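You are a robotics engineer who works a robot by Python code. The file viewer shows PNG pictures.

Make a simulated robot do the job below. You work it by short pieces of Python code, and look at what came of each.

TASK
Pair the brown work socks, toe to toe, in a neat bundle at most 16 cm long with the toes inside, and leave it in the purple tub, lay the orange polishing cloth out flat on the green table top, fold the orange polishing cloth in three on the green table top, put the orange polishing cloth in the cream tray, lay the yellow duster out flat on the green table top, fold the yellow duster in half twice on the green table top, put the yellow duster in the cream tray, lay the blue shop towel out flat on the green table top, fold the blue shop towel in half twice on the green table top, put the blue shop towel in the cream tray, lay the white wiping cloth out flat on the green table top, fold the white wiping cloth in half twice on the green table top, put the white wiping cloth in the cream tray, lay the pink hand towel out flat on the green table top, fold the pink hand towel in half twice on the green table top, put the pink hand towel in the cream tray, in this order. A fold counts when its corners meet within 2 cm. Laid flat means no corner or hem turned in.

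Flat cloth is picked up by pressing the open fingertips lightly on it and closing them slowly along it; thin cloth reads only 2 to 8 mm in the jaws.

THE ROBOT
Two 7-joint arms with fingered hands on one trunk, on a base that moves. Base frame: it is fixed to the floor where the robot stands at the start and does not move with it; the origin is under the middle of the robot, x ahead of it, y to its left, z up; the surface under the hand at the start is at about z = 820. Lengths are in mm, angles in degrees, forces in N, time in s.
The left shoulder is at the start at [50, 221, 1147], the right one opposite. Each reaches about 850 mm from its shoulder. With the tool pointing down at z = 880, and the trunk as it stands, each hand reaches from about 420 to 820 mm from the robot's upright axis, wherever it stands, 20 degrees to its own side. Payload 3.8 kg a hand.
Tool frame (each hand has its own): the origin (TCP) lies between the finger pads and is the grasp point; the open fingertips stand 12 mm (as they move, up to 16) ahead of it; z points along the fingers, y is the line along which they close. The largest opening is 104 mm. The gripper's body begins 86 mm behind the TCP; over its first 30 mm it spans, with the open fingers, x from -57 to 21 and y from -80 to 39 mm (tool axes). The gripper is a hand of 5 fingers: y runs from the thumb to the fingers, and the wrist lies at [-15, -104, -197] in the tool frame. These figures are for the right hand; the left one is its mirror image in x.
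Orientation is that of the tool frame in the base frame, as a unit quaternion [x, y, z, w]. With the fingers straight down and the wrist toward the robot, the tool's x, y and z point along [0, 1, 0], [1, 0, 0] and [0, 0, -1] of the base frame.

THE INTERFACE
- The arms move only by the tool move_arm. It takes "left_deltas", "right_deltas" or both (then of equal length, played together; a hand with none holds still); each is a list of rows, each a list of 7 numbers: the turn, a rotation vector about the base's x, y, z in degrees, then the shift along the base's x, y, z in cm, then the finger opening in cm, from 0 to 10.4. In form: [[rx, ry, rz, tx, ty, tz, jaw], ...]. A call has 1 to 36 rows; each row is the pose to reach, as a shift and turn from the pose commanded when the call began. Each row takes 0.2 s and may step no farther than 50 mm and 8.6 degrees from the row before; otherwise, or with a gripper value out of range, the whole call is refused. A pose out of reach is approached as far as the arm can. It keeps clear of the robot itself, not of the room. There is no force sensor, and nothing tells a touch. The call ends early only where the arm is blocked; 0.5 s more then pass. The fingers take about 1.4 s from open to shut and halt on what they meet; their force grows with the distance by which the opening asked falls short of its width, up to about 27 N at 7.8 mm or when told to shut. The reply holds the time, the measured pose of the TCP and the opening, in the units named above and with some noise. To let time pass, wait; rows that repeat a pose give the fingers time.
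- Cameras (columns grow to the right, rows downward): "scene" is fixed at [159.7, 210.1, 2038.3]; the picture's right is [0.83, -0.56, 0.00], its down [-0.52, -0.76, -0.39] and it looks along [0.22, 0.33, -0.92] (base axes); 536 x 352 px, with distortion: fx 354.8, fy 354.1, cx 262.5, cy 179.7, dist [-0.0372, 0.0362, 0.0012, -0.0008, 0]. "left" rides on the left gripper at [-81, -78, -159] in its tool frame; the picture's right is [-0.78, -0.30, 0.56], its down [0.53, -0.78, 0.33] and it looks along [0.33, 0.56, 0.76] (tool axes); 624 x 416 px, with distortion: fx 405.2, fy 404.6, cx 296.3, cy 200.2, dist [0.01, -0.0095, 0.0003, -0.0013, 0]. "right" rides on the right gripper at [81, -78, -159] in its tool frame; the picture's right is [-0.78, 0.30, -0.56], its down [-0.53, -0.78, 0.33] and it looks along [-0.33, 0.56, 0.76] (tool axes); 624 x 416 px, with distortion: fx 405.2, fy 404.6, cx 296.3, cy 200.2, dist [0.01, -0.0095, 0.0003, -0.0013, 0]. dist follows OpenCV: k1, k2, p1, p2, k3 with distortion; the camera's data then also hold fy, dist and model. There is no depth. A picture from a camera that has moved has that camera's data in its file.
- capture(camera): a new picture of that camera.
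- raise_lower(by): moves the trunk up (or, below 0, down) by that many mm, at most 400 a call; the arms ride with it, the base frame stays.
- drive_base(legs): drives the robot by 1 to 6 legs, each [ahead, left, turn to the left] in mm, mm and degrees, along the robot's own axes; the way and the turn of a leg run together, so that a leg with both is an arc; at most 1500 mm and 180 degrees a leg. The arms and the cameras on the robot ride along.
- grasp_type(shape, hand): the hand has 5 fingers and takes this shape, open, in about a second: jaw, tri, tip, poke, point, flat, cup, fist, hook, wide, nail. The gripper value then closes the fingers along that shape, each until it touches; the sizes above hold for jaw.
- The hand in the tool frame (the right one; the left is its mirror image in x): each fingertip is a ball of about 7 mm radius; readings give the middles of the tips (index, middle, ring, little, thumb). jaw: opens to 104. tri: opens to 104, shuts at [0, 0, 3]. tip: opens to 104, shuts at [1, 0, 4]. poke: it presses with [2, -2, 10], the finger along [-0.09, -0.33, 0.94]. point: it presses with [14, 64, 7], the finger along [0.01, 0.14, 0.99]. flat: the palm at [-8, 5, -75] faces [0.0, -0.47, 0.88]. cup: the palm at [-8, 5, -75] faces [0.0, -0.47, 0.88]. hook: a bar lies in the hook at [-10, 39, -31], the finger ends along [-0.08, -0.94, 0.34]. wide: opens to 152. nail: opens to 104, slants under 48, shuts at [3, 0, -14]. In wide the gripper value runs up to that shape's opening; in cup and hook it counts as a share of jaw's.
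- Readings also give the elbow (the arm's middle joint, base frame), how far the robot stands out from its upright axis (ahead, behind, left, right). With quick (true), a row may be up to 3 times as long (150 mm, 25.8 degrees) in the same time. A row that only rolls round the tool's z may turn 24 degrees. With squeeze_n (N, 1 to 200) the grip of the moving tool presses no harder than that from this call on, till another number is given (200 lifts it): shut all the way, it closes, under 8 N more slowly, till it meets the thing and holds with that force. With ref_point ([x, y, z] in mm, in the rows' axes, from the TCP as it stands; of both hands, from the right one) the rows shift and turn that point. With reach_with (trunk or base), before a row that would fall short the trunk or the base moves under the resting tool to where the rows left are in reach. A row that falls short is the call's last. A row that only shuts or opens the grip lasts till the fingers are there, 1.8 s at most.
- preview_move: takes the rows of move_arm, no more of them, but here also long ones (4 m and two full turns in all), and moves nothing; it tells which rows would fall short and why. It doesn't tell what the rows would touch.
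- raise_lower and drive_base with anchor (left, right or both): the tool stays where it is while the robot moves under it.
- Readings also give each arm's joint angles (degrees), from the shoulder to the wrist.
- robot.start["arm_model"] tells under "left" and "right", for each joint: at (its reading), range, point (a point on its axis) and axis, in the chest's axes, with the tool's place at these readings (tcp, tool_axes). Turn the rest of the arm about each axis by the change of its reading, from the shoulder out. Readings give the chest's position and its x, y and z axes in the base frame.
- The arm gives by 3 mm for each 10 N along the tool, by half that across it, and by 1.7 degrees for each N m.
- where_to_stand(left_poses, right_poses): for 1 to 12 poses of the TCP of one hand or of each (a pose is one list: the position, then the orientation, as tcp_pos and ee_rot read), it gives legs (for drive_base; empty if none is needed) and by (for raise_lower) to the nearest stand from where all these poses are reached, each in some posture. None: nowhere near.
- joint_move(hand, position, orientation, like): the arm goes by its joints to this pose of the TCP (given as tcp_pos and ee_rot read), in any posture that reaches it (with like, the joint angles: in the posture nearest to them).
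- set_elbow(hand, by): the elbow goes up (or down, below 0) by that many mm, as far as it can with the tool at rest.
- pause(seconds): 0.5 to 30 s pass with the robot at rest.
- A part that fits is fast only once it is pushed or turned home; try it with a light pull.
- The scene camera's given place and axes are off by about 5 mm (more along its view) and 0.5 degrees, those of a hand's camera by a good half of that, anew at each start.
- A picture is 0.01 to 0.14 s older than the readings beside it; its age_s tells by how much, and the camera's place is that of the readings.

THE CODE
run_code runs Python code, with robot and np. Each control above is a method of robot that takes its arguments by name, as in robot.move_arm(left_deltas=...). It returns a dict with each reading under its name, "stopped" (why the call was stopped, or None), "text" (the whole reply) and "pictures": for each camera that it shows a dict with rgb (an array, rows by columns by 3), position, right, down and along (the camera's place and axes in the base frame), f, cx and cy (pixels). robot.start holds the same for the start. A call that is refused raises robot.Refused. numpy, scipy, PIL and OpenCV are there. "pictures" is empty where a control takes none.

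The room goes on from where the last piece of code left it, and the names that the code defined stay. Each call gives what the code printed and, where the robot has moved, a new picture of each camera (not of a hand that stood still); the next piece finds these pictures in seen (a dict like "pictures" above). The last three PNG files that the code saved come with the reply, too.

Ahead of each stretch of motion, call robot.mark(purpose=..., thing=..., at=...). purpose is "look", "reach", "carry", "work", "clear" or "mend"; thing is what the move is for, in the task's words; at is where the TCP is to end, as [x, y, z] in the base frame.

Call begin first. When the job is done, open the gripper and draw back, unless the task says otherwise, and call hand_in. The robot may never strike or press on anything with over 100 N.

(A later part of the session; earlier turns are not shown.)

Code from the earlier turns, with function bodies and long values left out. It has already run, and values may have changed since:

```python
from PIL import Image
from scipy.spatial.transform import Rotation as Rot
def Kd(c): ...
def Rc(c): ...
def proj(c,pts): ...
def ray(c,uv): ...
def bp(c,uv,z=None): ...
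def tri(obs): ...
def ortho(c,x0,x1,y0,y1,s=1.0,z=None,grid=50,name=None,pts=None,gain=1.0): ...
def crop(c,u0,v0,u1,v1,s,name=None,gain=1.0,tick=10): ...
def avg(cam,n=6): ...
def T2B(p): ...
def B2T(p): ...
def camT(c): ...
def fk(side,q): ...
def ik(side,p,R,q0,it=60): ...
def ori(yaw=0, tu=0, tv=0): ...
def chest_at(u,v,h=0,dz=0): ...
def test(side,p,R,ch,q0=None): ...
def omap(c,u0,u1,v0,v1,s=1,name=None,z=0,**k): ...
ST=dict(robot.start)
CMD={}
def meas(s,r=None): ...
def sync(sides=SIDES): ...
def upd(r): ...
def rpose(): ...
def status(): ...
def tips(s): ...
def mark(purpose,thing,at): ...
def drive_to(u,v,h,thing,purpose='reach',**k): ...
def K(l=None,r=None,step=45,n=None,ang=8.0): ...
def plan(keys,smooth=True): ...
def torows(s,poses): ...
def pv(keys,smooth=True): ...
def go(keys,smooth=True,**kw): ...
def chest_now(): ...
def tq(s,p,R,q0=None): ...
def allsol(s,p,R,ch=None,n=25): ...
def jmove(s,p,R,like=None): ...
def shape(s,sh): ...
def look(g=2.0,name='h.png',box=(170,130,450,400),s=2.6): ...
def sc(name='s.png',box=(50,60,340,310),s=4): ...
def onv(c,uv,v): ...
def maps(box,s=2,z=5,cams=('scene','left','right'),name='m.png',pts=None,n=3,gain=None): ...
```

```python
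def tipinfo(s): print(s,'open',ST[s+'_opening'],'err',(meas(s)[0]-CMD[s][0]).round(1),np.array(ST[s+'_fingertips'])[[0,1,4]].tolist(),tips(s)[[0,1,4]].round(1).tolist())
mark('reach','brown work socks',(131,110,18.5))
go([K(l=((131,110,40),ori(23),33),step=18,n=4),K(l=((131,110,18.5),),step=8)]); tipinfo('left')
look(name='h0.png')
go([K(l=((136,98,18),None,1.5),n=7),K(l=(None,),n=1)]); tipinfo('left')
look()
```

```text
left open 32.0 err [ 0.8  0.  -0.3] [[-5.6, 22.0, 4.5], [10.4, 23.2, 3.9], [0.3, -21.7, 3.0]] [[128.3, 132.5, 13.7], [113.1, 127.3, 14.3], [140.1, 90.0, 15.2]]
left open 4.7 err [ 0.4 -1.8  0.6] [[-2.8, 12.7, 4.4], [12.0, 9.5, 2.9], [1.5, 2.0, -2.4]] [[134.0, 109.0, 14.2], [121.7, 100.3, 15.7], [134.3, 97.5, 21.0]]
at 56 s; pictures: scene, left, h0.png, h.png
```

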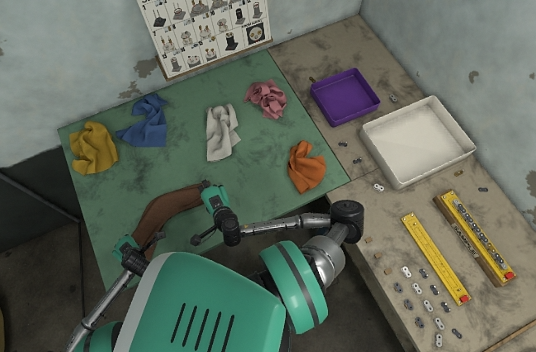

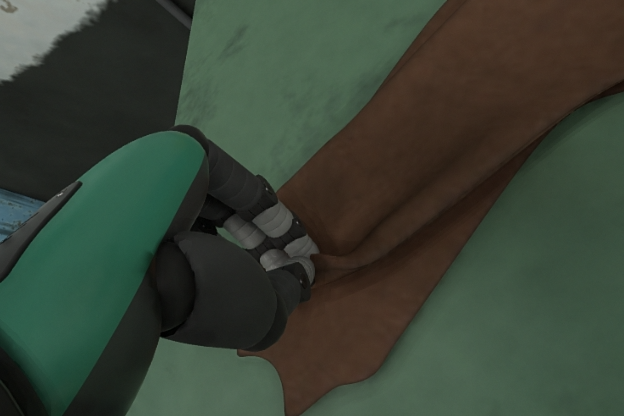

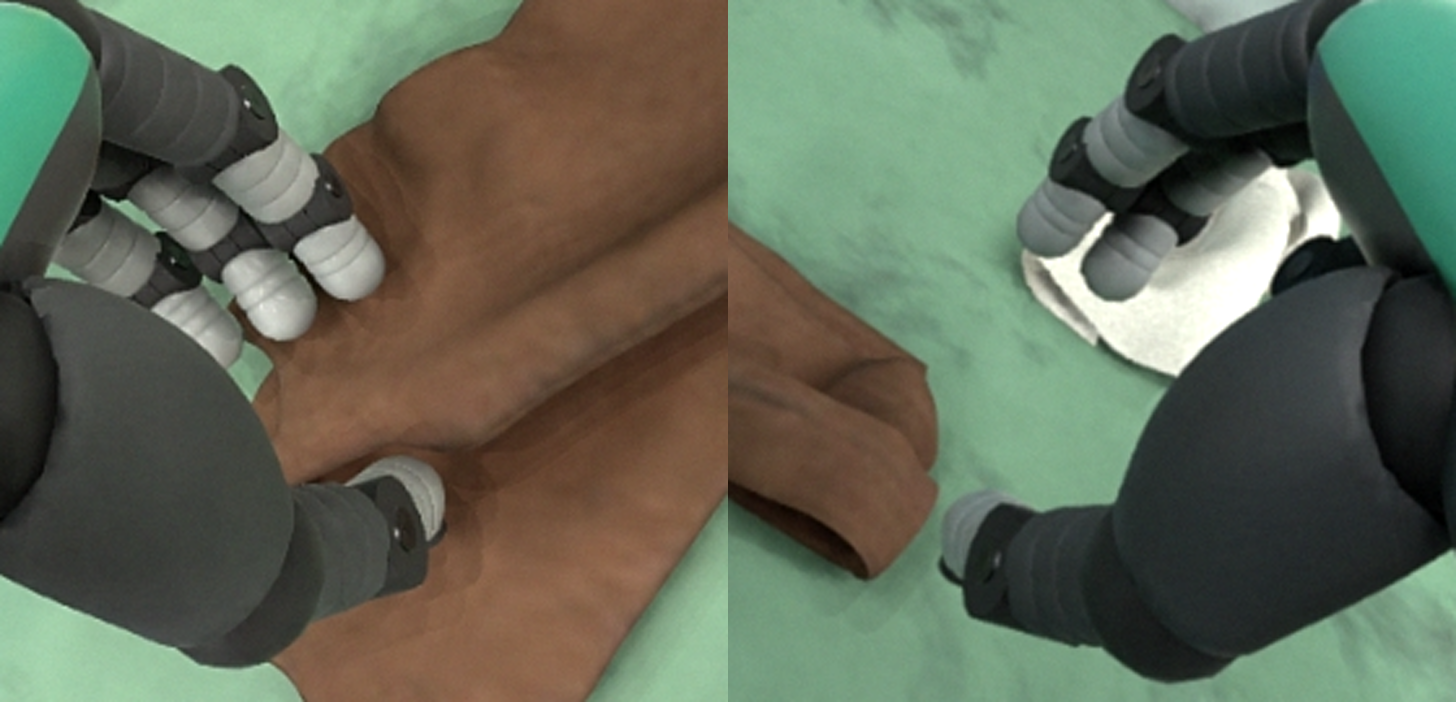

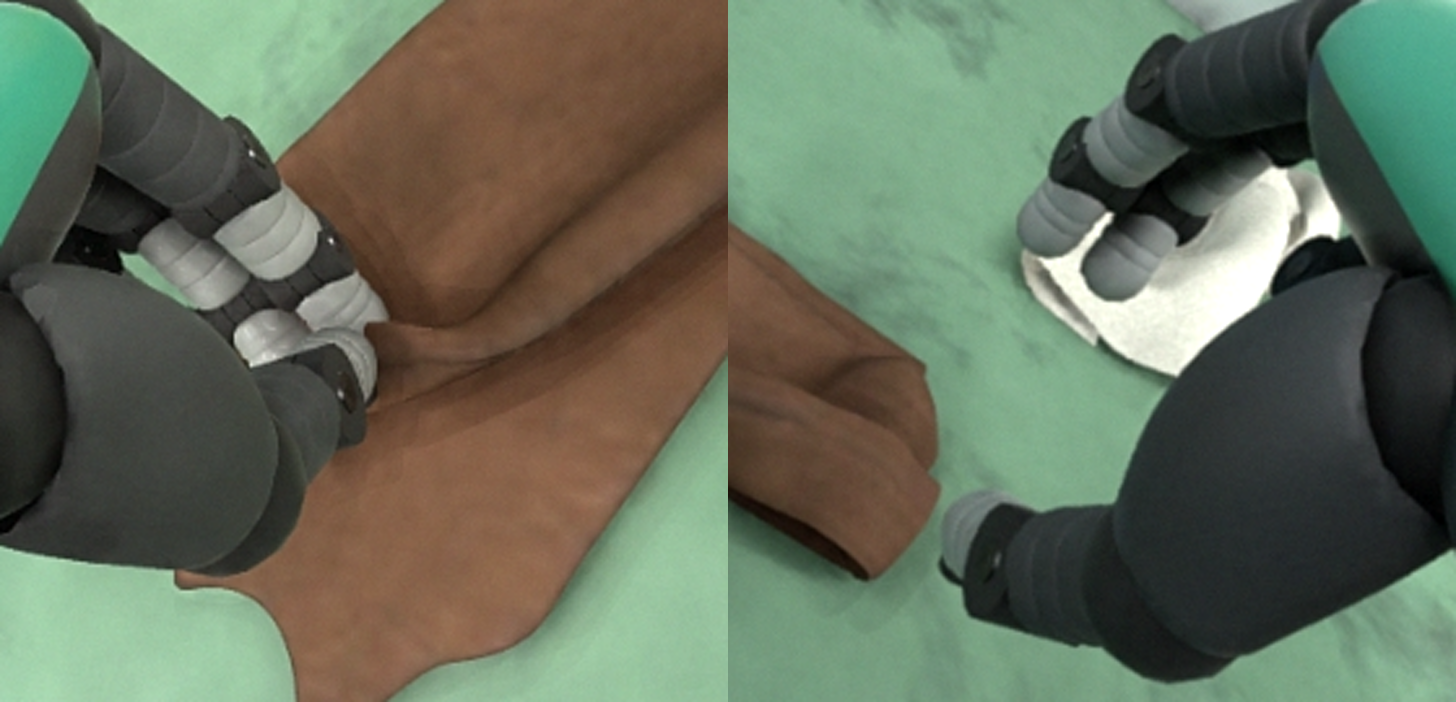

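```python
mark('carry','brown work socks',(124,74,22))
go([K(l=((131,86,26),ori(35)),step=8),K(l=((124,73,21),ori(47)),step=8),K(l=((130,67,23),None,18),n=3),K(l=((118,66,65),ori(10),40),step=15)])
status()
cs=maps((50,350,0,290),2.2,z=8,cams=('scene','left'))
```

```text
t 59.3 robot uvh [ 303.5 -288.    -0.9] chest [ 303. -300.  414.] pitch 3.5 out [465.0, 370.0, 540.0, 507.0]
left [118.6  65.7  64.3] err [ 0.6 -0.3 -0.7] 0.4 open 39.2 jaw q [ 16.  62. -46. 141.  13. -84.  76.] elb [-165. -202.  262.]
right [423.6 128.4 109.7] err [-1.4 -1.6 -0.3] 0.3 open 43.7 tri q [ 32.  55. -67. 137. -14. -77.  80.] elb [ 749. -162.  252.]
at 59 s; pictures: scene, left, m.png
```

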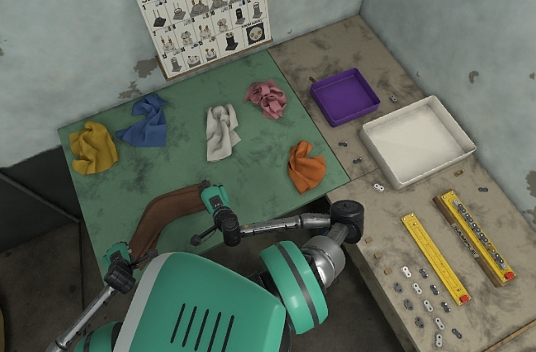

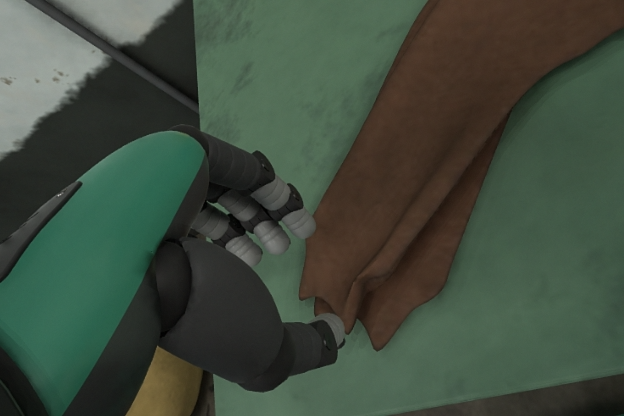

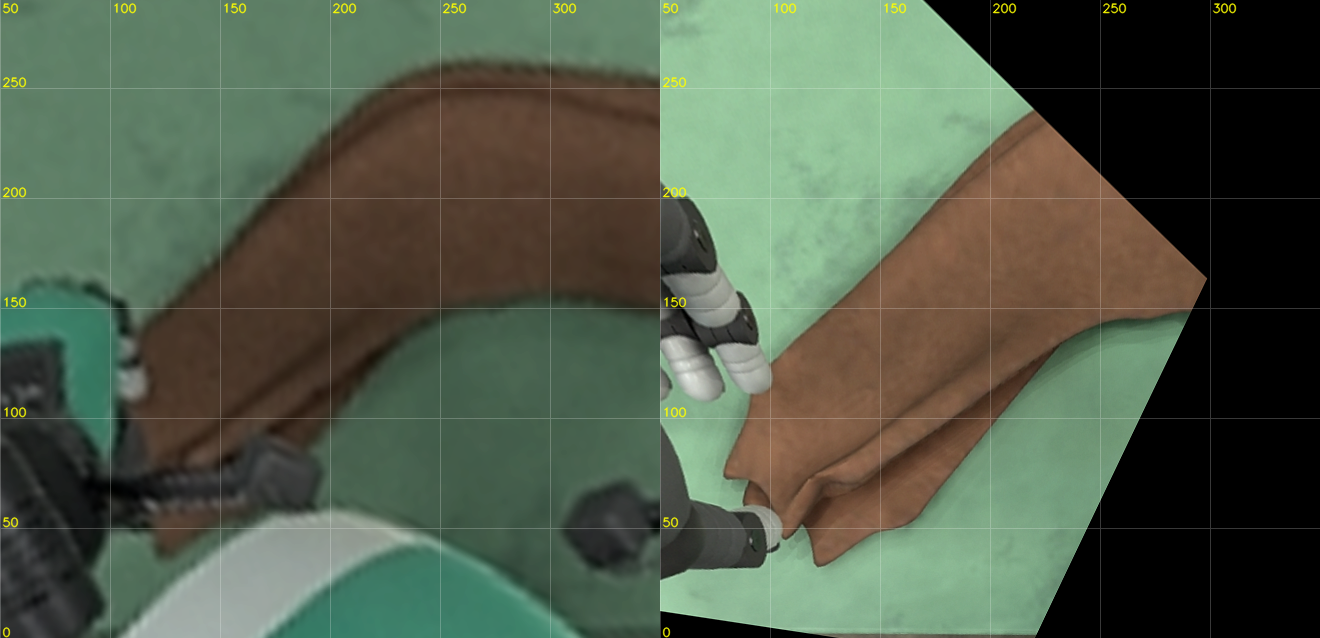

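```python
def pft(T,F,roll=0,o=None):
    T=np.array(T,float);F=np.array(F,float);d=np.linalg.norm(F-T);y0=(F-T)/d
    z0=np.array([0,0,-1.]);z0=z0-y0*(z0@y0);z0/=np.linalg.norm(z0)
    z0=Rot.from_rotvec(y0*np.radians(roll)).apply(z0)
    de=np.arctan(1.2/max(d,35));y=y0*np.cos(de)-z0*np.sin(de);z=z0*np.cos(de)+y0*np.sin(de)
    R=np.c_[np.cross(y,z),y,z]
    return ((T+F)/2-3.6*z,R,min(104,max(d-13,1.)) if o is None else o)
def up(w,dz,o=None): return (np.array(w[0])+([0,0,dz] if np.isscalar(dz) else np.array(dz)),w[1],w[2] if o is None else o)
def lerp(a,b,t): return np.array(a,float)*(1-t)+np.array(b,float)*t
F=(128,88,12.5);T0=(87,34,6.3);T1=(112,67,6.8)
w0=pft(T0,F)
mark('reach','brown work socks',w0[0])
keys=[K(l=up(w0,22),step=15),K(l=w0,step=8)]
r=pv(keys+[K(l=pft(lerp(T0,T1,t),F)) for t in np.linspace(0,1,8)[1:]])
if 'every row' in r['text']:
    go(keys); tipinfo('left'); a=crop(robot.capture(camera='left')['pictures']['left'],170,130,450,400,2.6,gain=2,tick=0)
    go([K(l=pft(lerp(T0,T1,t),F)) for t in np.linspace(0,1,8)[1:]]+[K(l=(None,None,3),n=3)]); tipinfo('left')
    b=crop(robot.capture(camera='left')['pictures']['left'],170,130,450,400,2.6,gain=2,tick=0)
    Image.fromarray(np.hstack([a,b])).save('h.png')
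```

```text
rows 16 | every row is in reach
left fingertips at the last pose, as now bent (base frame): [[-50.0, 649.0, 837.0], [-62.0, 661.0, 837.0], [-74.0, 672.0, 841.0], [-86.0, 682.0, 853.0], [-92.0, 616.0, 824.0]]
left open 53.5 err [-0.6 -0.9  2.2] [[-6.1, 33.8, 3.7], [10.9, 35.3, 4.2], [0.1, -34.3, 3.4]] [[132.0, 83.3, 15.1], [119.3, 94.8, 14.8], [86.2, 32.9, 8.2]]
left open 6.1 err [-0.   0.  -0.4] [[-6.0, 11.8, 4.3], [9.8, 9.0, 3.5], [-1.4, -1.6, 0.6]] [[131.7, 83.2, 11.3], [117.4, 90.4, 11.5], [119.7, 74.9, 11.7]]
at 65 s; pictures: scene, left, h.png
```

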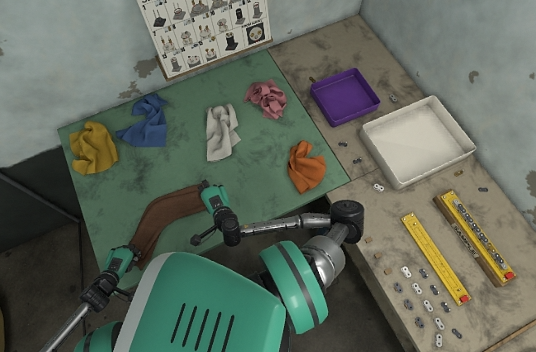

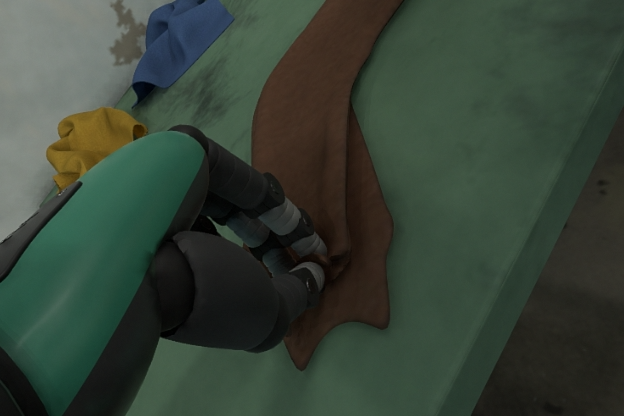

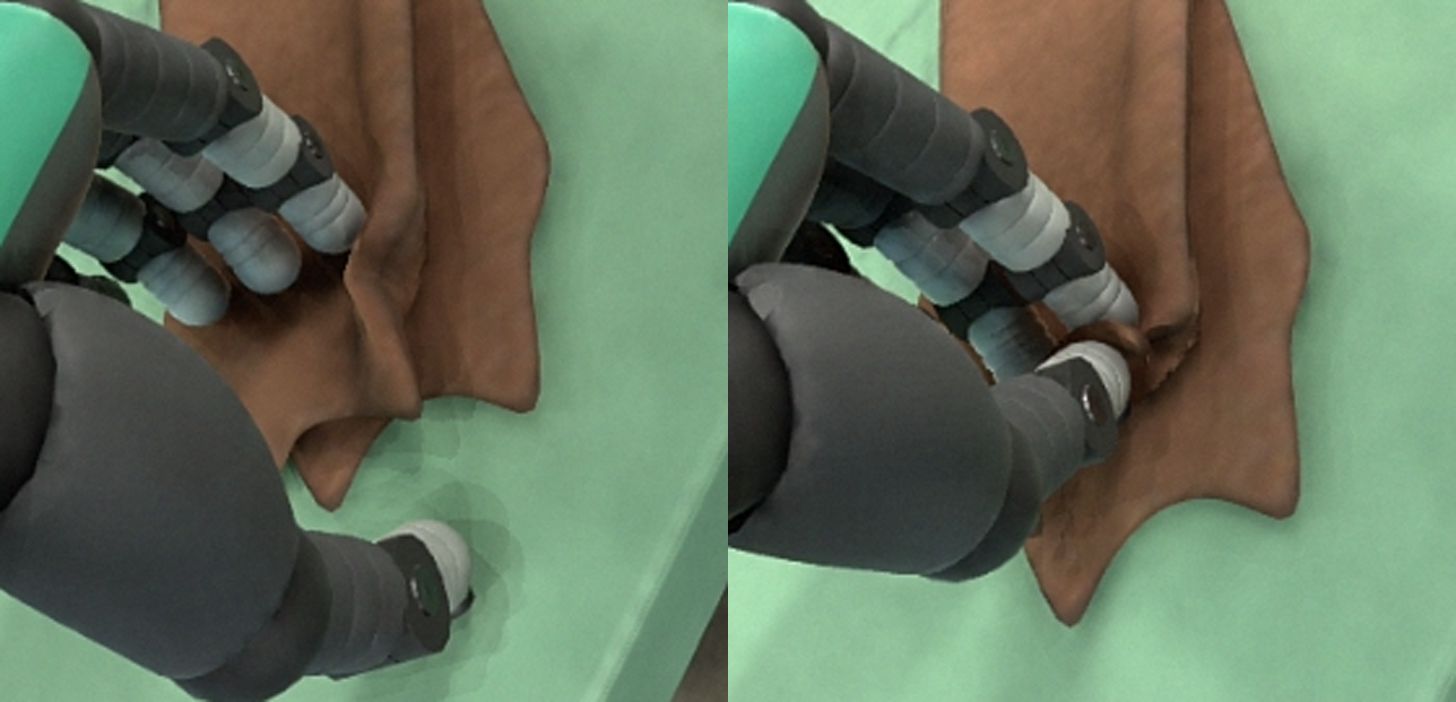

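```python
mark('work','brown work socks',(360,197,34))
keys=[K(l=((140,100,70),ori(-42,8,8)),step=25),K(l=((200,155,125),ori(-58,0,3)),step=35),K(l=((290,190,112),ori(-75,-15,0)),step=35),K(l=((360,197,34),ori(-85,-30,0)),r=((470,120,130),ori(0,0,15)),step=25)]
r=pv(keys)
if 'every row' in r['text']:
    go(keys); status(); tipinfo('left')
    cs=maps((50,500,10,290),2.0,z=10,cams=('scene','right'))
```

```text
rows 14 | every row is in reach
left fingertips at the last pose, as now bent (base frame): [[188.0, 714.0, 844.0], [188.0, 731.0, 848.0], [188.0, 747.0, 853.0], [196.0, 762.0, 863.0], [179.0, 719.0, 855.0]]
right fingertips at the last pose, as now bent (base frame): [[274.0, 659.0, 956.0], [291.0, 657.0, 956.0], [301.0, 604.0, 1003.0], [312.0, 599.0, 1009.0], [275.0, 600.0, 941.0]]
t 68.0 robot uvh [ 303.5 -288.    -0.9] chest [ 302. -300.  413.] pitch 3.5 out [550.0, 370.0, 350.0, 543.0]
left [358.6 197.3  34.6] err [-1.4  0.3  0.6] 0.2 open 0.0 jaw q [ 67.   2. -76.  62.  62. -80. -28.] elb [101.   6. 289.]
right [468.6 118.9 132.9] err [-1.4 -1.1  2.9] 0.4 open 44.0 tri q [ 36.  65. -59. 142.   9. -75.  75.] elb [ 779. -179.  297.]
left open 0.0 err [-1.4  0.3  0.6] [[-6.6, 7.8, 3.9], [10.8, 8.0, 3.5], [0.2, -7.1, 2.8]] [[363.9, 191.4, 27.1], [363.0, 208.8, 28.1], [351.1, 196.9, 35.7]]
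at 68 s; pictures: scene, right, left, m.png
```

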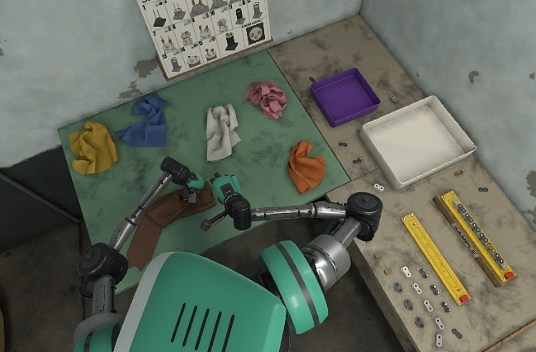

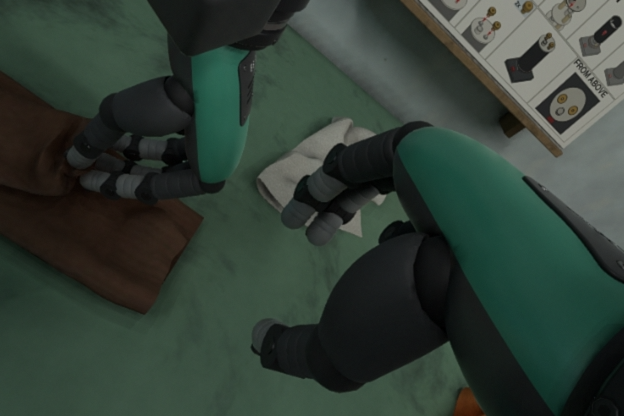

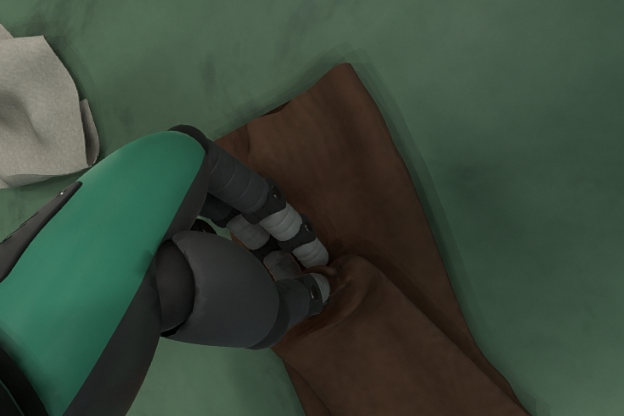

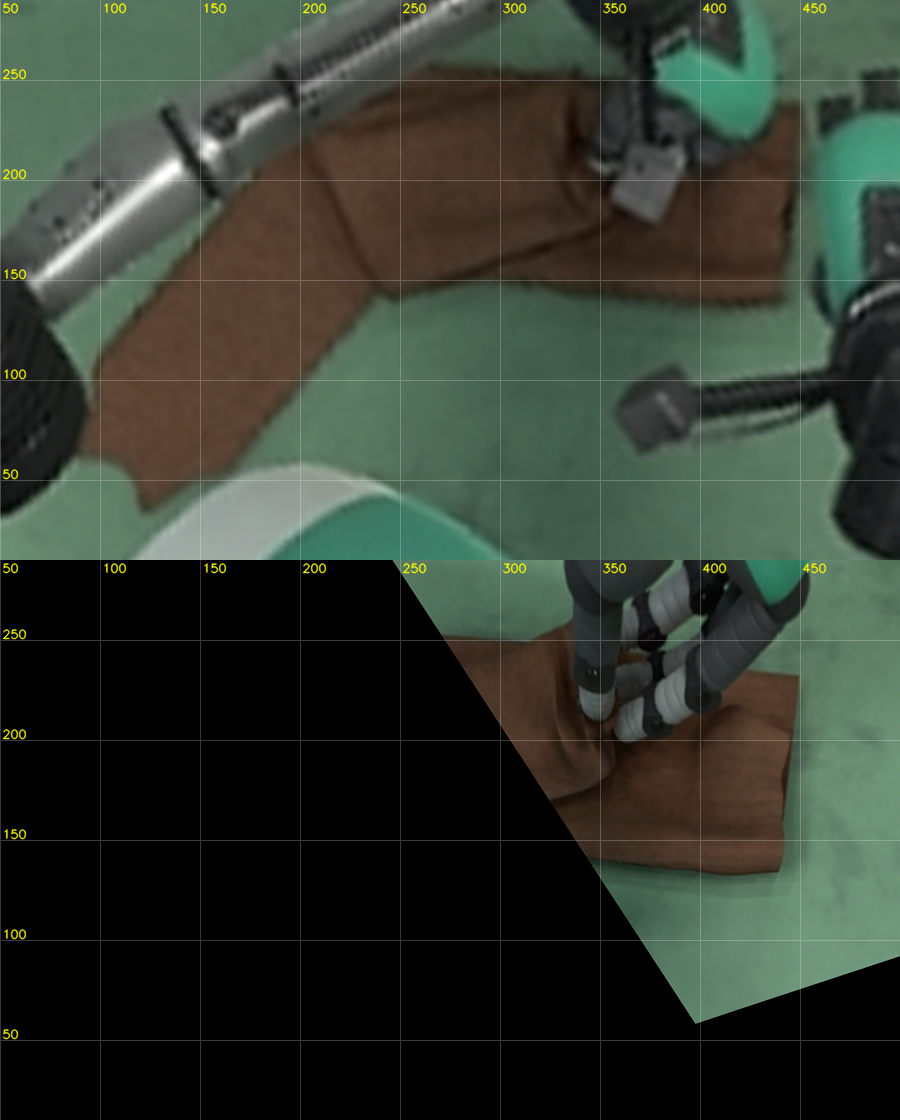

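```python
mark('clear','brown work socks',(380,197,70))
go([K(l=((364,197,36),None,22),n=3),K(l=((378,197,70),ori(-80,-20,0),35),step=15)])
mark('reach','brown work socks',(135,85,70))
go([K(l=((260,150,110),ori(-35,0,0),60),step=40),K(l=((135,90,75),ori(10,0,-3),90),step=40)])
status()
cs=maps((50,500,10,290),2.0,z=10,cams=('scene','left'))
```

```text
t 73.8 robot uvh [ 303.5 -288.    -0.9] chest [ 302. -300.  414.] pitch 3.5 out [465.0, 370.0, 529.0, 543.0]
left [136.5  89.5  76. ] err [ 1.5 -0.5  1. ] 0.3 open 92.5 jaw q [ 35.  60. -58. 136.  23. -87.  78.] elb [-154. -152.  274.]
right [468.1 118.5 132.3] err [-1.9 -1.5  2.3] 0.4 open 44.0 tri q [ 36.  65. -59. 142.   9. -75.  75.] elb [ 778. -177.  295.]
at 74 s; pictures: scene, left, m.png
```

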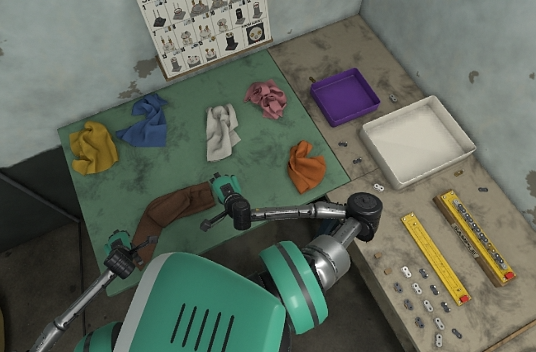

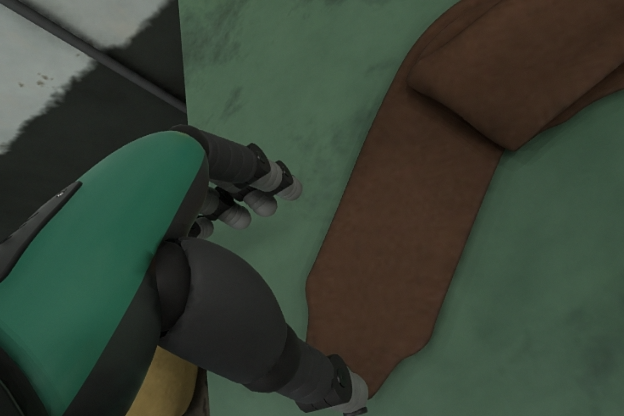

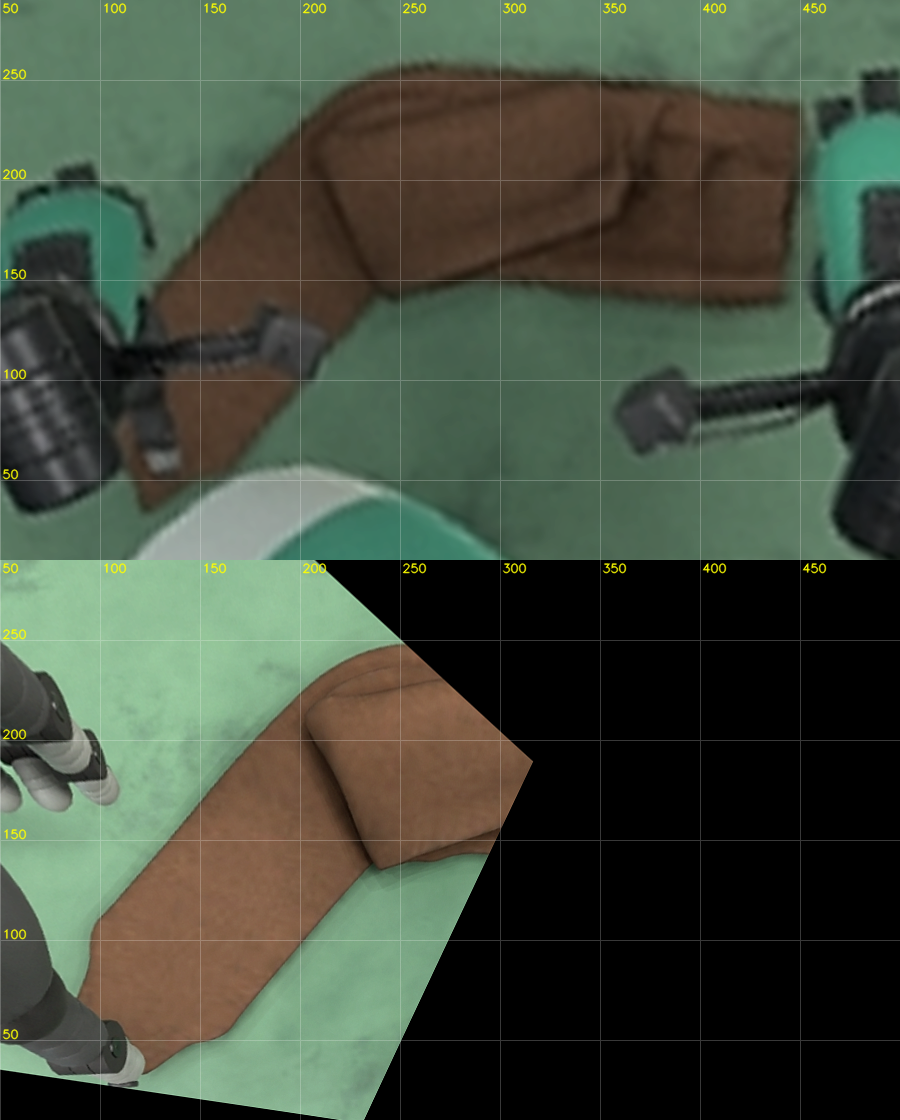

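```python
T0=np.array((145,57,9.3));F0=np.array((98,94,9.3));C=(T0+F0)/2
w0=pft(T0,F0)
mark('reach','brown work socks',w0[0])
keys=[K(l=up(w0,25),step=15),K(l=w0,step=8)]
r=pv(keys)
def hand(s,box=(170,130,450,400),sc=2.6): return crop(robot.capture(camera=s)['pictures'][s],*box,sc,gain=2,tick=0)
if 'every row' in r['text']:
    go(keys); tipinfo('left'); a=hand('left')
    go([K(l=up(w0,-0.5,2),n=9),K(l=(None,),n=1)]); tipinfo('left')
    Image.fromarray(np.hstack([a,hand('left')])).save('h.png')
```

```text
rows 10 | every row is in reach
left fingertips at the last pose, as now bent (base frame): [[-103.0, 675.0, 830.0], [-116.0, 662.0, 831.0], [-128.0, 650.0, 834.0], [-136.0, 638.0, 850.0], [-35.0, 594.0, 830.0]]
left open 46.1 err [-0.2 -0.5  0.6] [[-5.5, 29.7, 3.3], [11.2, 30.9, 4.1], [0.4, -31.8, 3.1]] [[101.4, 97.7, 10.7], [90.1, 85.3, 10.0], [146.1, 55.0, 9.8]]
left open 5.4 err [-0.1 -0.6  1. ] [[-5.9, 10.2, 3.7], [12.0, 8.6, 3.2], [0.0, 1.8, -1.8]] [[117.0, 85.9, 9.8], [107.2, 70.8, 10.4], [120.0, 76.0, 15.2]]
at 79 s; pictures: scene, left, h.png
```

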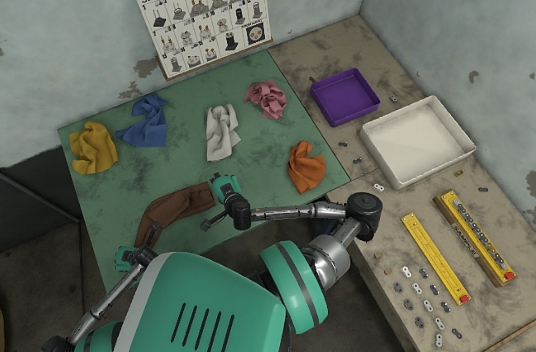

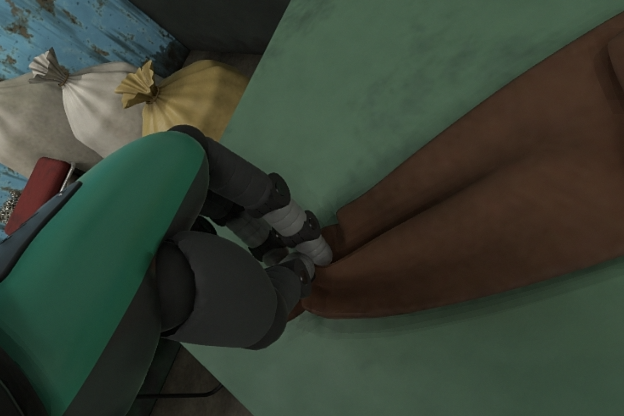

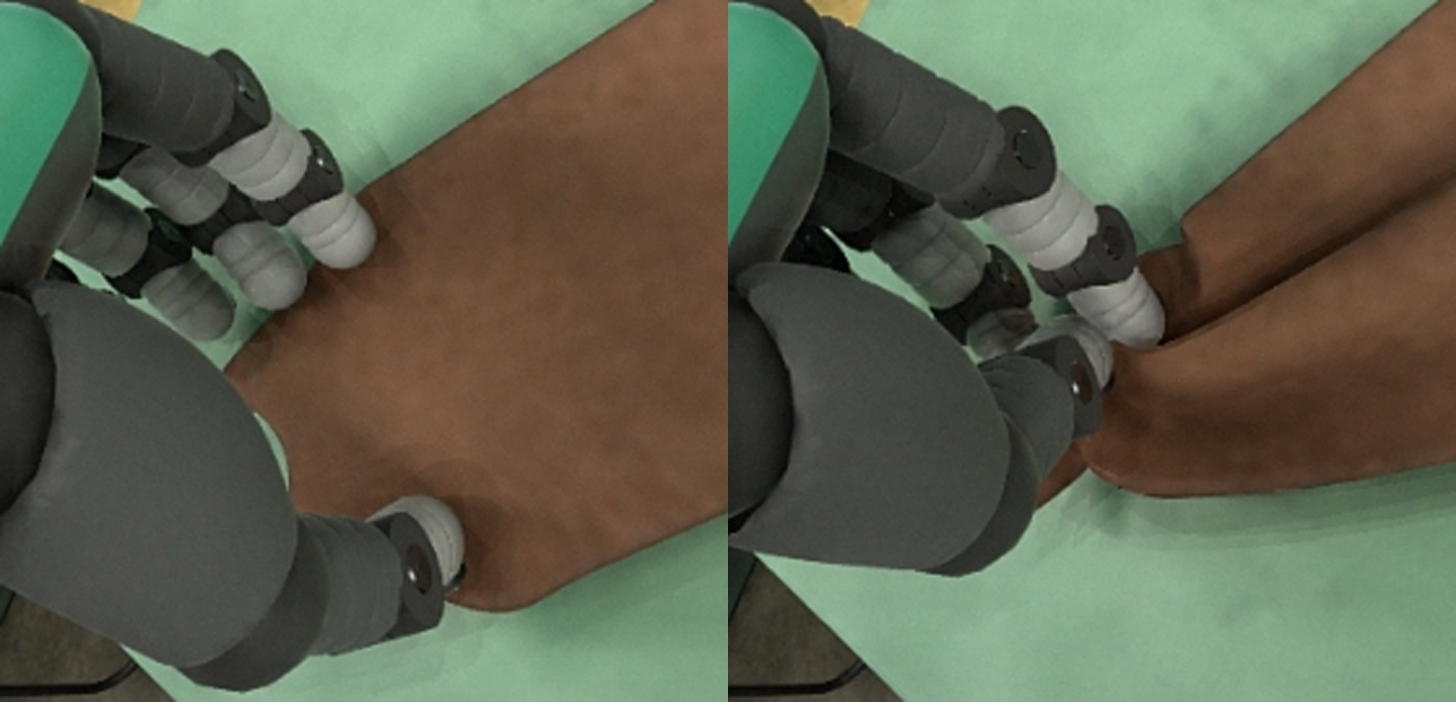

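```python
mark('work','brown work socks',(345,205,42))
keys=[K(l=((132,88,65),ori(48,3,3)),step=20),K(l=((190,150,125),ori(32,0,0)),step=30),K(l=((285,195,115),ori(15,-20,0)),step=30),K(l=((346,206,42),ori(8,-40,0)),step=22)]
r=pv(keys)
if 'every row' in r['text']:
    go(keys); status(); tipinfo('left')
    cs=maps((50,500,10,290),2.0,z=10,cams=('scene','right'))
```

```text
rows 16 | left hand would fall short: row 14, 15, 16 (row 14: the arm would meet the other arm; short by 11.0 mm and 2.0 degrees; the last pose is in reach with the trunk moved by -100.0 mm; with reach_with the robot looks for a place from which the rows are in reach)
left fingertips at the last pose, as now bent (base frame): [[169.0, 741.0, 858.0], [156.0, 743.0, 868.0], [146.0, 733.0, 880.0], [143.0, 734.0, 900.0], [168.0, 737.0, 868.0]]
at 80 s; pictures: scene
```

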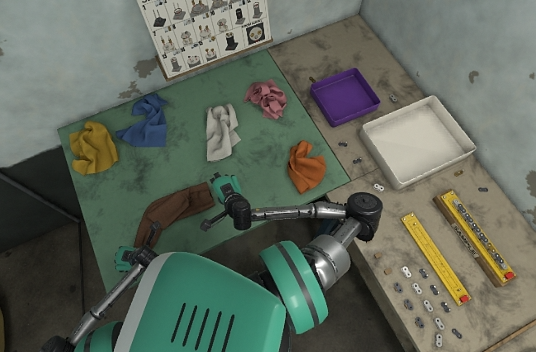

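```python
keys=[K(l=((132,88,65),ori(48,3,3)),r=((520,125,140),),step=20),K(l=((190,150,125),ori(32,0,0)),r=((640,130,160),ori(0,0,0)),step=30),K(l=((285,195,115),ori(15,-20,0)),r=((700,130,170),),step=30),K(l=((346,206,42),ori(8,-38,0)),step=22)]
r=pv(keys)
if 'every row' in r['text']:
    go(keys); status(); tipinfo('left')
    cs=maps((50,500,10,290),2.0,z=10,cams=('scene','left'))
```

```text
rows 17 | every row is in reach
left fingertips at the last pose, as now bent (base frame): [[171.0, 740.0, 855.0], [156.0, 742.0, 867.0], [146.0, 732.0, 879.0], [142.0, 733.0, 899.0], [169.0, 737.0, 867.0]]
right fingertips at the last pose, as now bent (base frame): [[504.0, 638.0, 988.0], [520.0, 636.0, 988.0], [532.0, 597.0, 1047.0], [544.0, 593.0, 1054.0], [504.0, 576.0, 989.0]]
t 84.0 robot uvh [ 303.5 -288.    -0.9] chest [ 303. -301.  414.] pitch 3.5 out [545.0, 370.0, 350.0, 579.0]
left [345.7 207.2  41.9] err [-0.3  1.2 -0.1] 0.1 open 0.1 jaw q [  63.  -10.  -90.   60.   12. -105.   66.] elb [169. -16. 269.]
right [699.6 128.7 172.4] err [-0.4 -1.3  2.4] 0.2 open 44.0 tri q [ 39. 103. -48. 123.  70. -42.  36.] elb [ 814. -278.  455.]
left open 0.1 err [-0.3  1.2 -0.1] [[-8.4, 8.4, 4.1], [10.2, 11.1, 5.1], [1.2, 6.5, -2.9]] [[348.8, 216.6, 34.3], [333.4, 216.7, 45.0], [345.9, 213.4, 45.5]]
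at 84 s; pictures: scene, right, left, m.png
```

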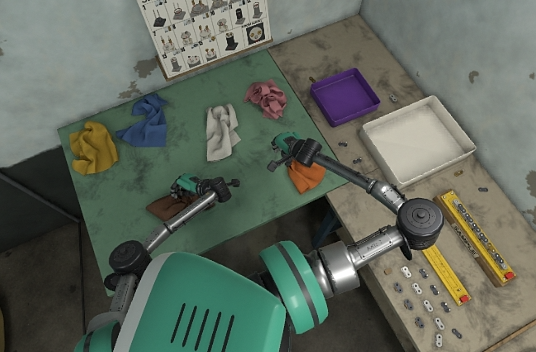

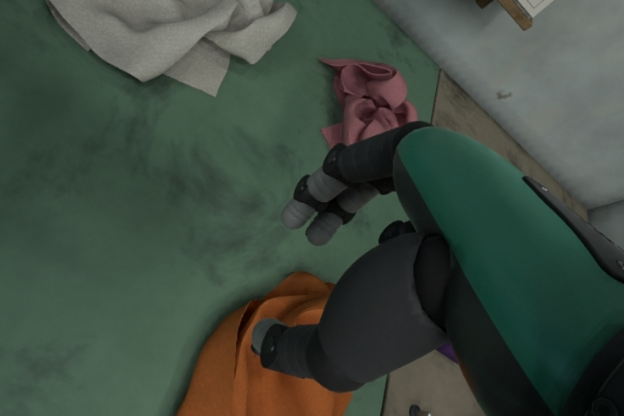

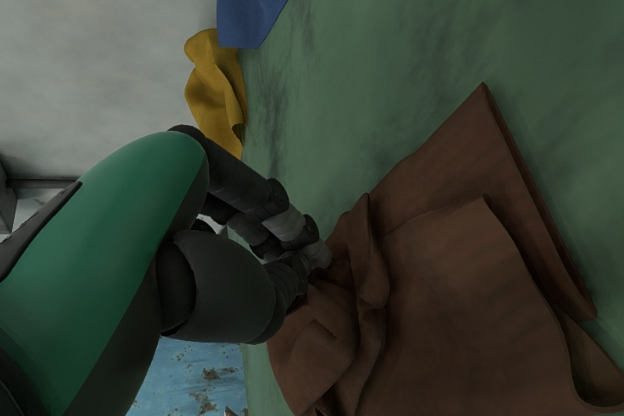

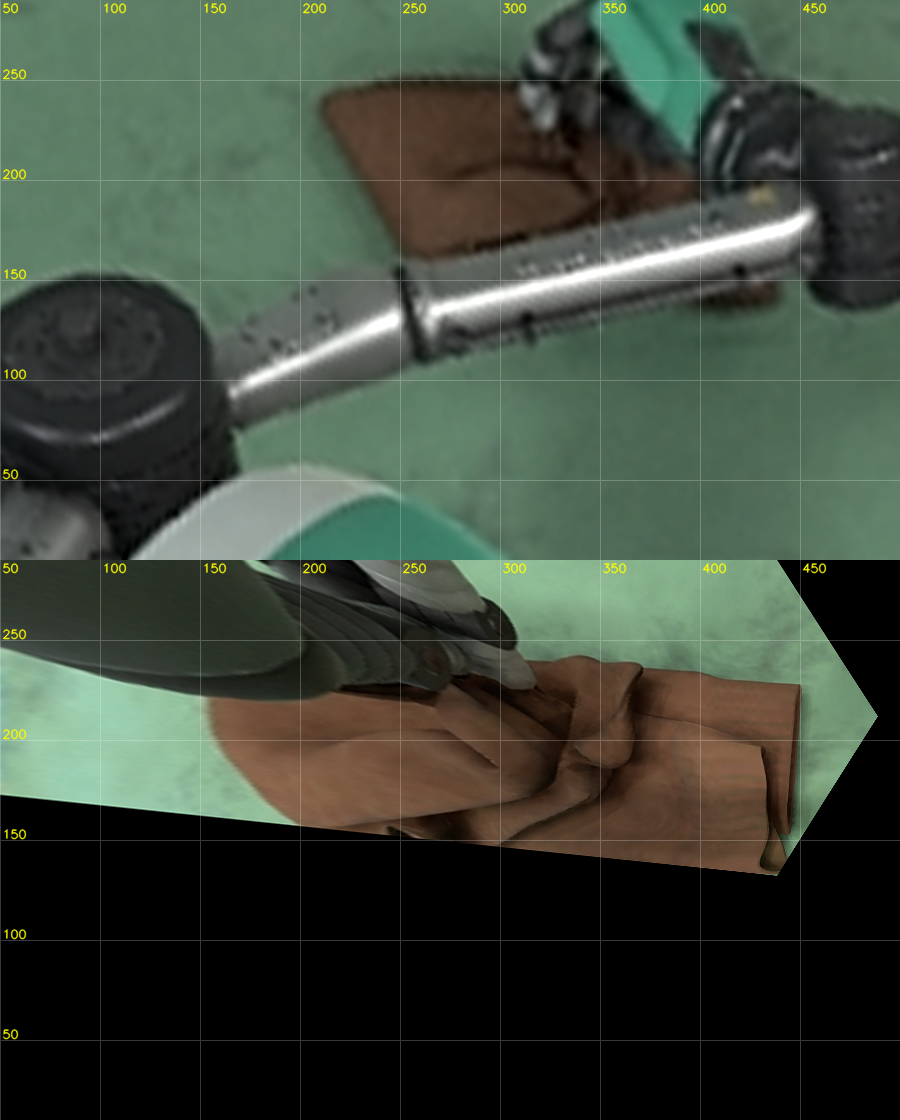

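```python
mark('clear','brown work socks',(365,206,70))
go([K(l=((349,206,44),None,25),n=3),K(l=((368,206,70),ori(8,-28,0),45),step=12)]); tipinfo('left')
mark('reach','brown work socks',(235,195,110))
go([K(l=((300,200,115),ori(5,-10,0),70),step=35),K(l=((215,185,115),ori(0,0,0),80),step=35)])
status()
cs=maps((150,500,90,290),2.6,z=15,cams=('scene','left'))
```

```text
left open 43.9 err [ 1.2 -0.3  0.9] [[-6.5, 28.5, 3.7], [10.3, 30.6, 4.0], [0.5, -29.6, 3.4]] [[369.6, 234.9, 66.5], [354.5, 234.6, 74.2], [370.8, 176.4, 66.2]]
t 87.7 robot uvh [ 303.5 -288.    -0.9] chest [ 301. -300.  414.] pitch 3.6 out [543.0, 370.0, 472.0, 579.0]
left [216.2 183.3 116.9] err [ 1.2 -1.7  1.9] 0.3 open 79.9 jaw q [ 60.  44. -71. 119.  31. -83.  70.] elb [-96. -57. 290.]
right [699.5 128.6 172.7] err [-0.5 -1.4  2.7] 0.3 open 44.0 tri q [ 39. 103. -48. 123.  71. -42.  36.] elb [ 814. -275.  456.]
at 88 s; pictures: scene, left, m.png
```

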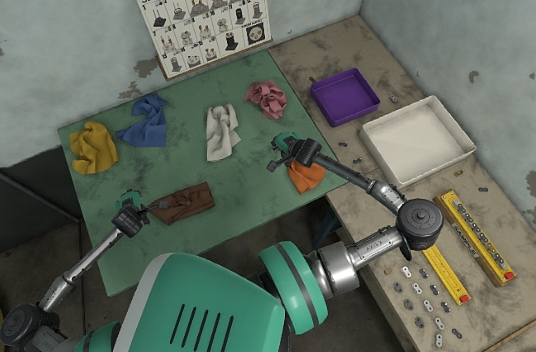

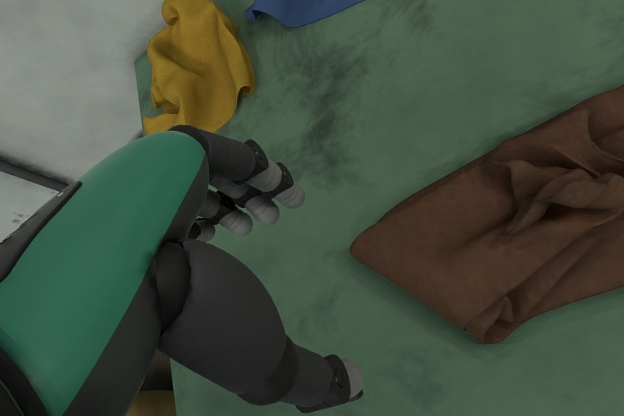

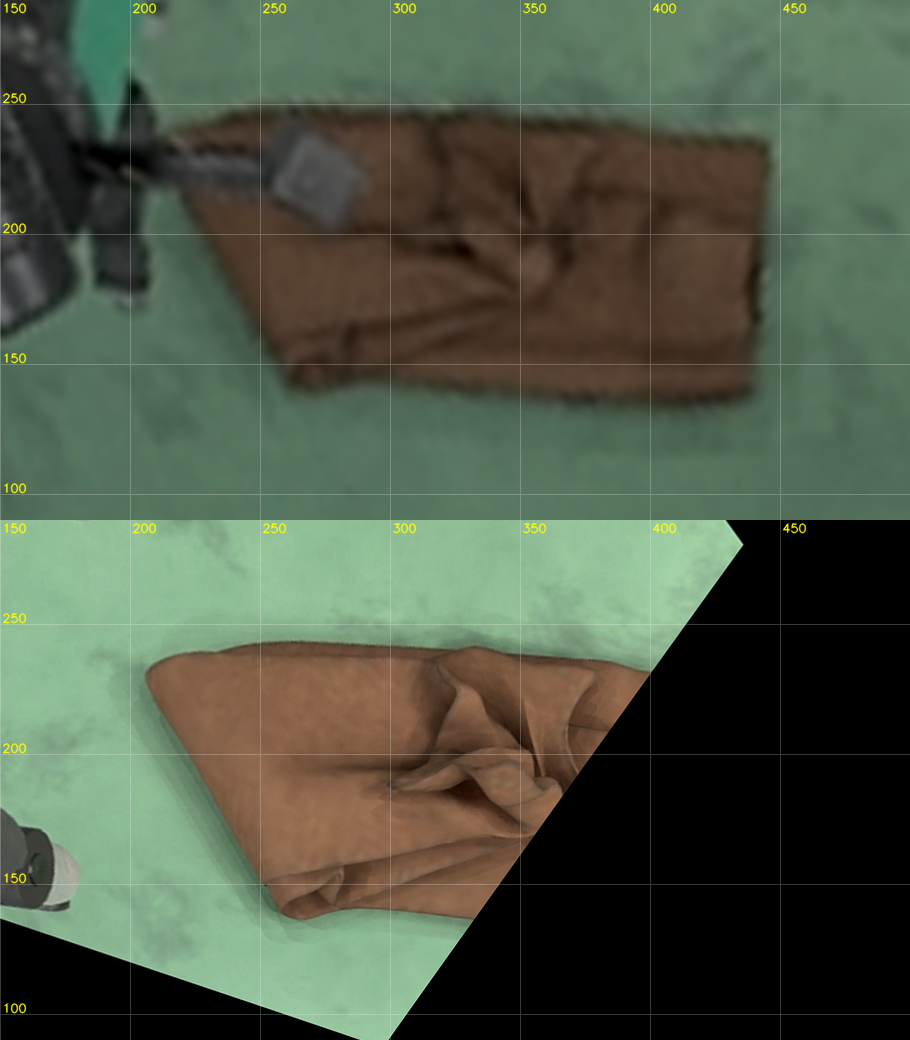

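```python
F=(265,202,21);T0=(213,180,7.3);T1=(245,193.5,7.0)
w0=pft(T0,F)
mark('reach','brown work socks',w0[0])
keys=[K(l=up(w0,30),step=25),K(l=w0,step=10)]
ck=[K(l=pft(lerp(T0,T1,t),F)) for t in np.linspace(0,1,8)[1:]]
r=pv(keys+ck)
if 'every row' in r['text']:
    go(keys); tipinfo('left'); a=hand('left')
    go(ck+[K(l=(None,None,0),n=4)],squeeze_n=9); tipinfo('left')
    Image.fromarray(np.hstack([a,hand('left')])).save('h.png')
```

```text
rows 19 | every row is in reach
left fingertips at the last pose, as now bent (base frame): [[116.0, 740.0, 861.0], [111.0, 756.0, 861.0], [106.0, 772.0, 864.0], [94.0, 783.0, 876.0], [39.0, 725.0, 808.0]]
left open 44.4 err [-0.  -0.9  2.4] [[-5.8, 30.8, 4.2], [10.8, 29.1, 4.3], [0.3, -29.2, 2.9]] [[268.8, 196.3, 23.8], [260.9, 211.0, 23.3], [212.7, 179.3, 9.7]]
left open 14.2 err [-0.1 -0.6  1.2] [[-6.0, 12.8, 4.0], [10.9, 12.8, 2.8], [-0.8, -7.5, 0.2]] [[267.2, 195.8, 22.2], [260.0, 211.1, 23.2], [247.8, 193.2, 13.8]]
at 94 s; pictures: scene, left, h.png
```

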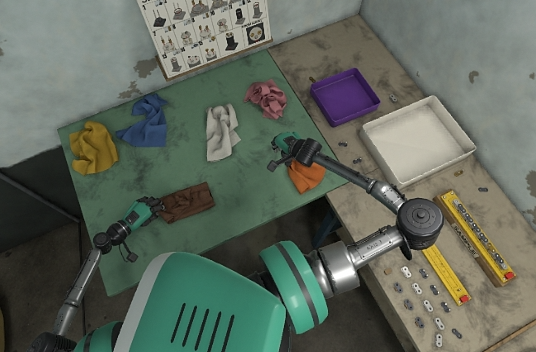

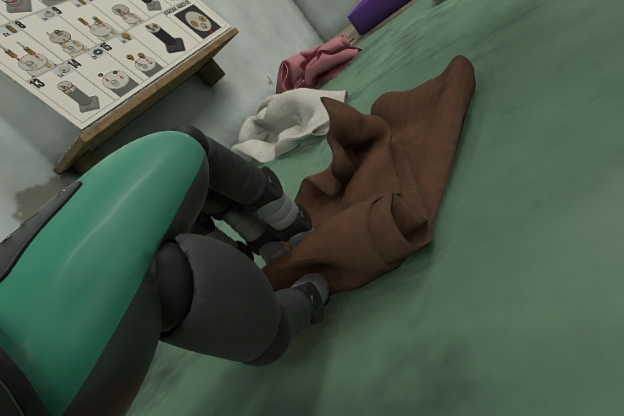

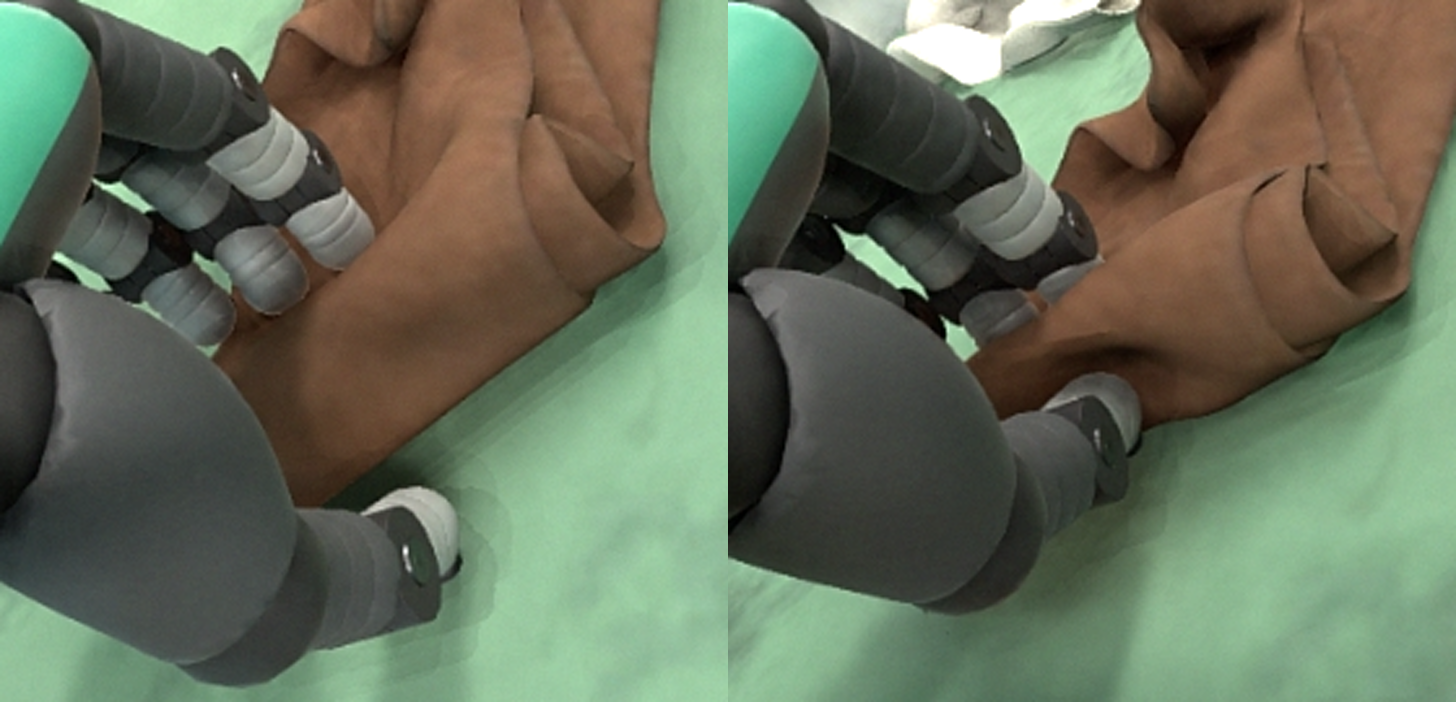

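```python
mark('work','brown work socks',(402,193,58))
keys=[K(l=((268,197,68),ori(-70,20,3)),step=18),K(l=((320,195,108),ori(-78,-5,0)),step=20),K(l=((378,193,95),ori(-85,-30,0)),step=20),K(l=((404,192,58),ori(-88,-48,0)),step=15)]
r=pv(keys)
if 'every row' in r['text']:
    go(keys); status(); tipinfo('left')
    cs=maps((200,550,90,290),2.6,z=15,cams=('scene','left'))
```

```text
rows 15 | left hand would fall short: row 15 (row 15: joint 2 at its end (1 is at the shoulder); short by 6.0 mm and 2.0 degrees; the last pose is in reach with the trunk moved by -150.0 mm; with reach_with the robot looks for a place from which the rows are in reach)
left fingertips at the last pose, as now bent (base frame): [[229.0, 703.0, 866.0], [232.0, 720.0, 867.0], [233.0, 737.0, 872.0], [245.0, 750.0, 880.0], [218.0, 709.0, 884.0]]
at 94 s; pictures: scene
```

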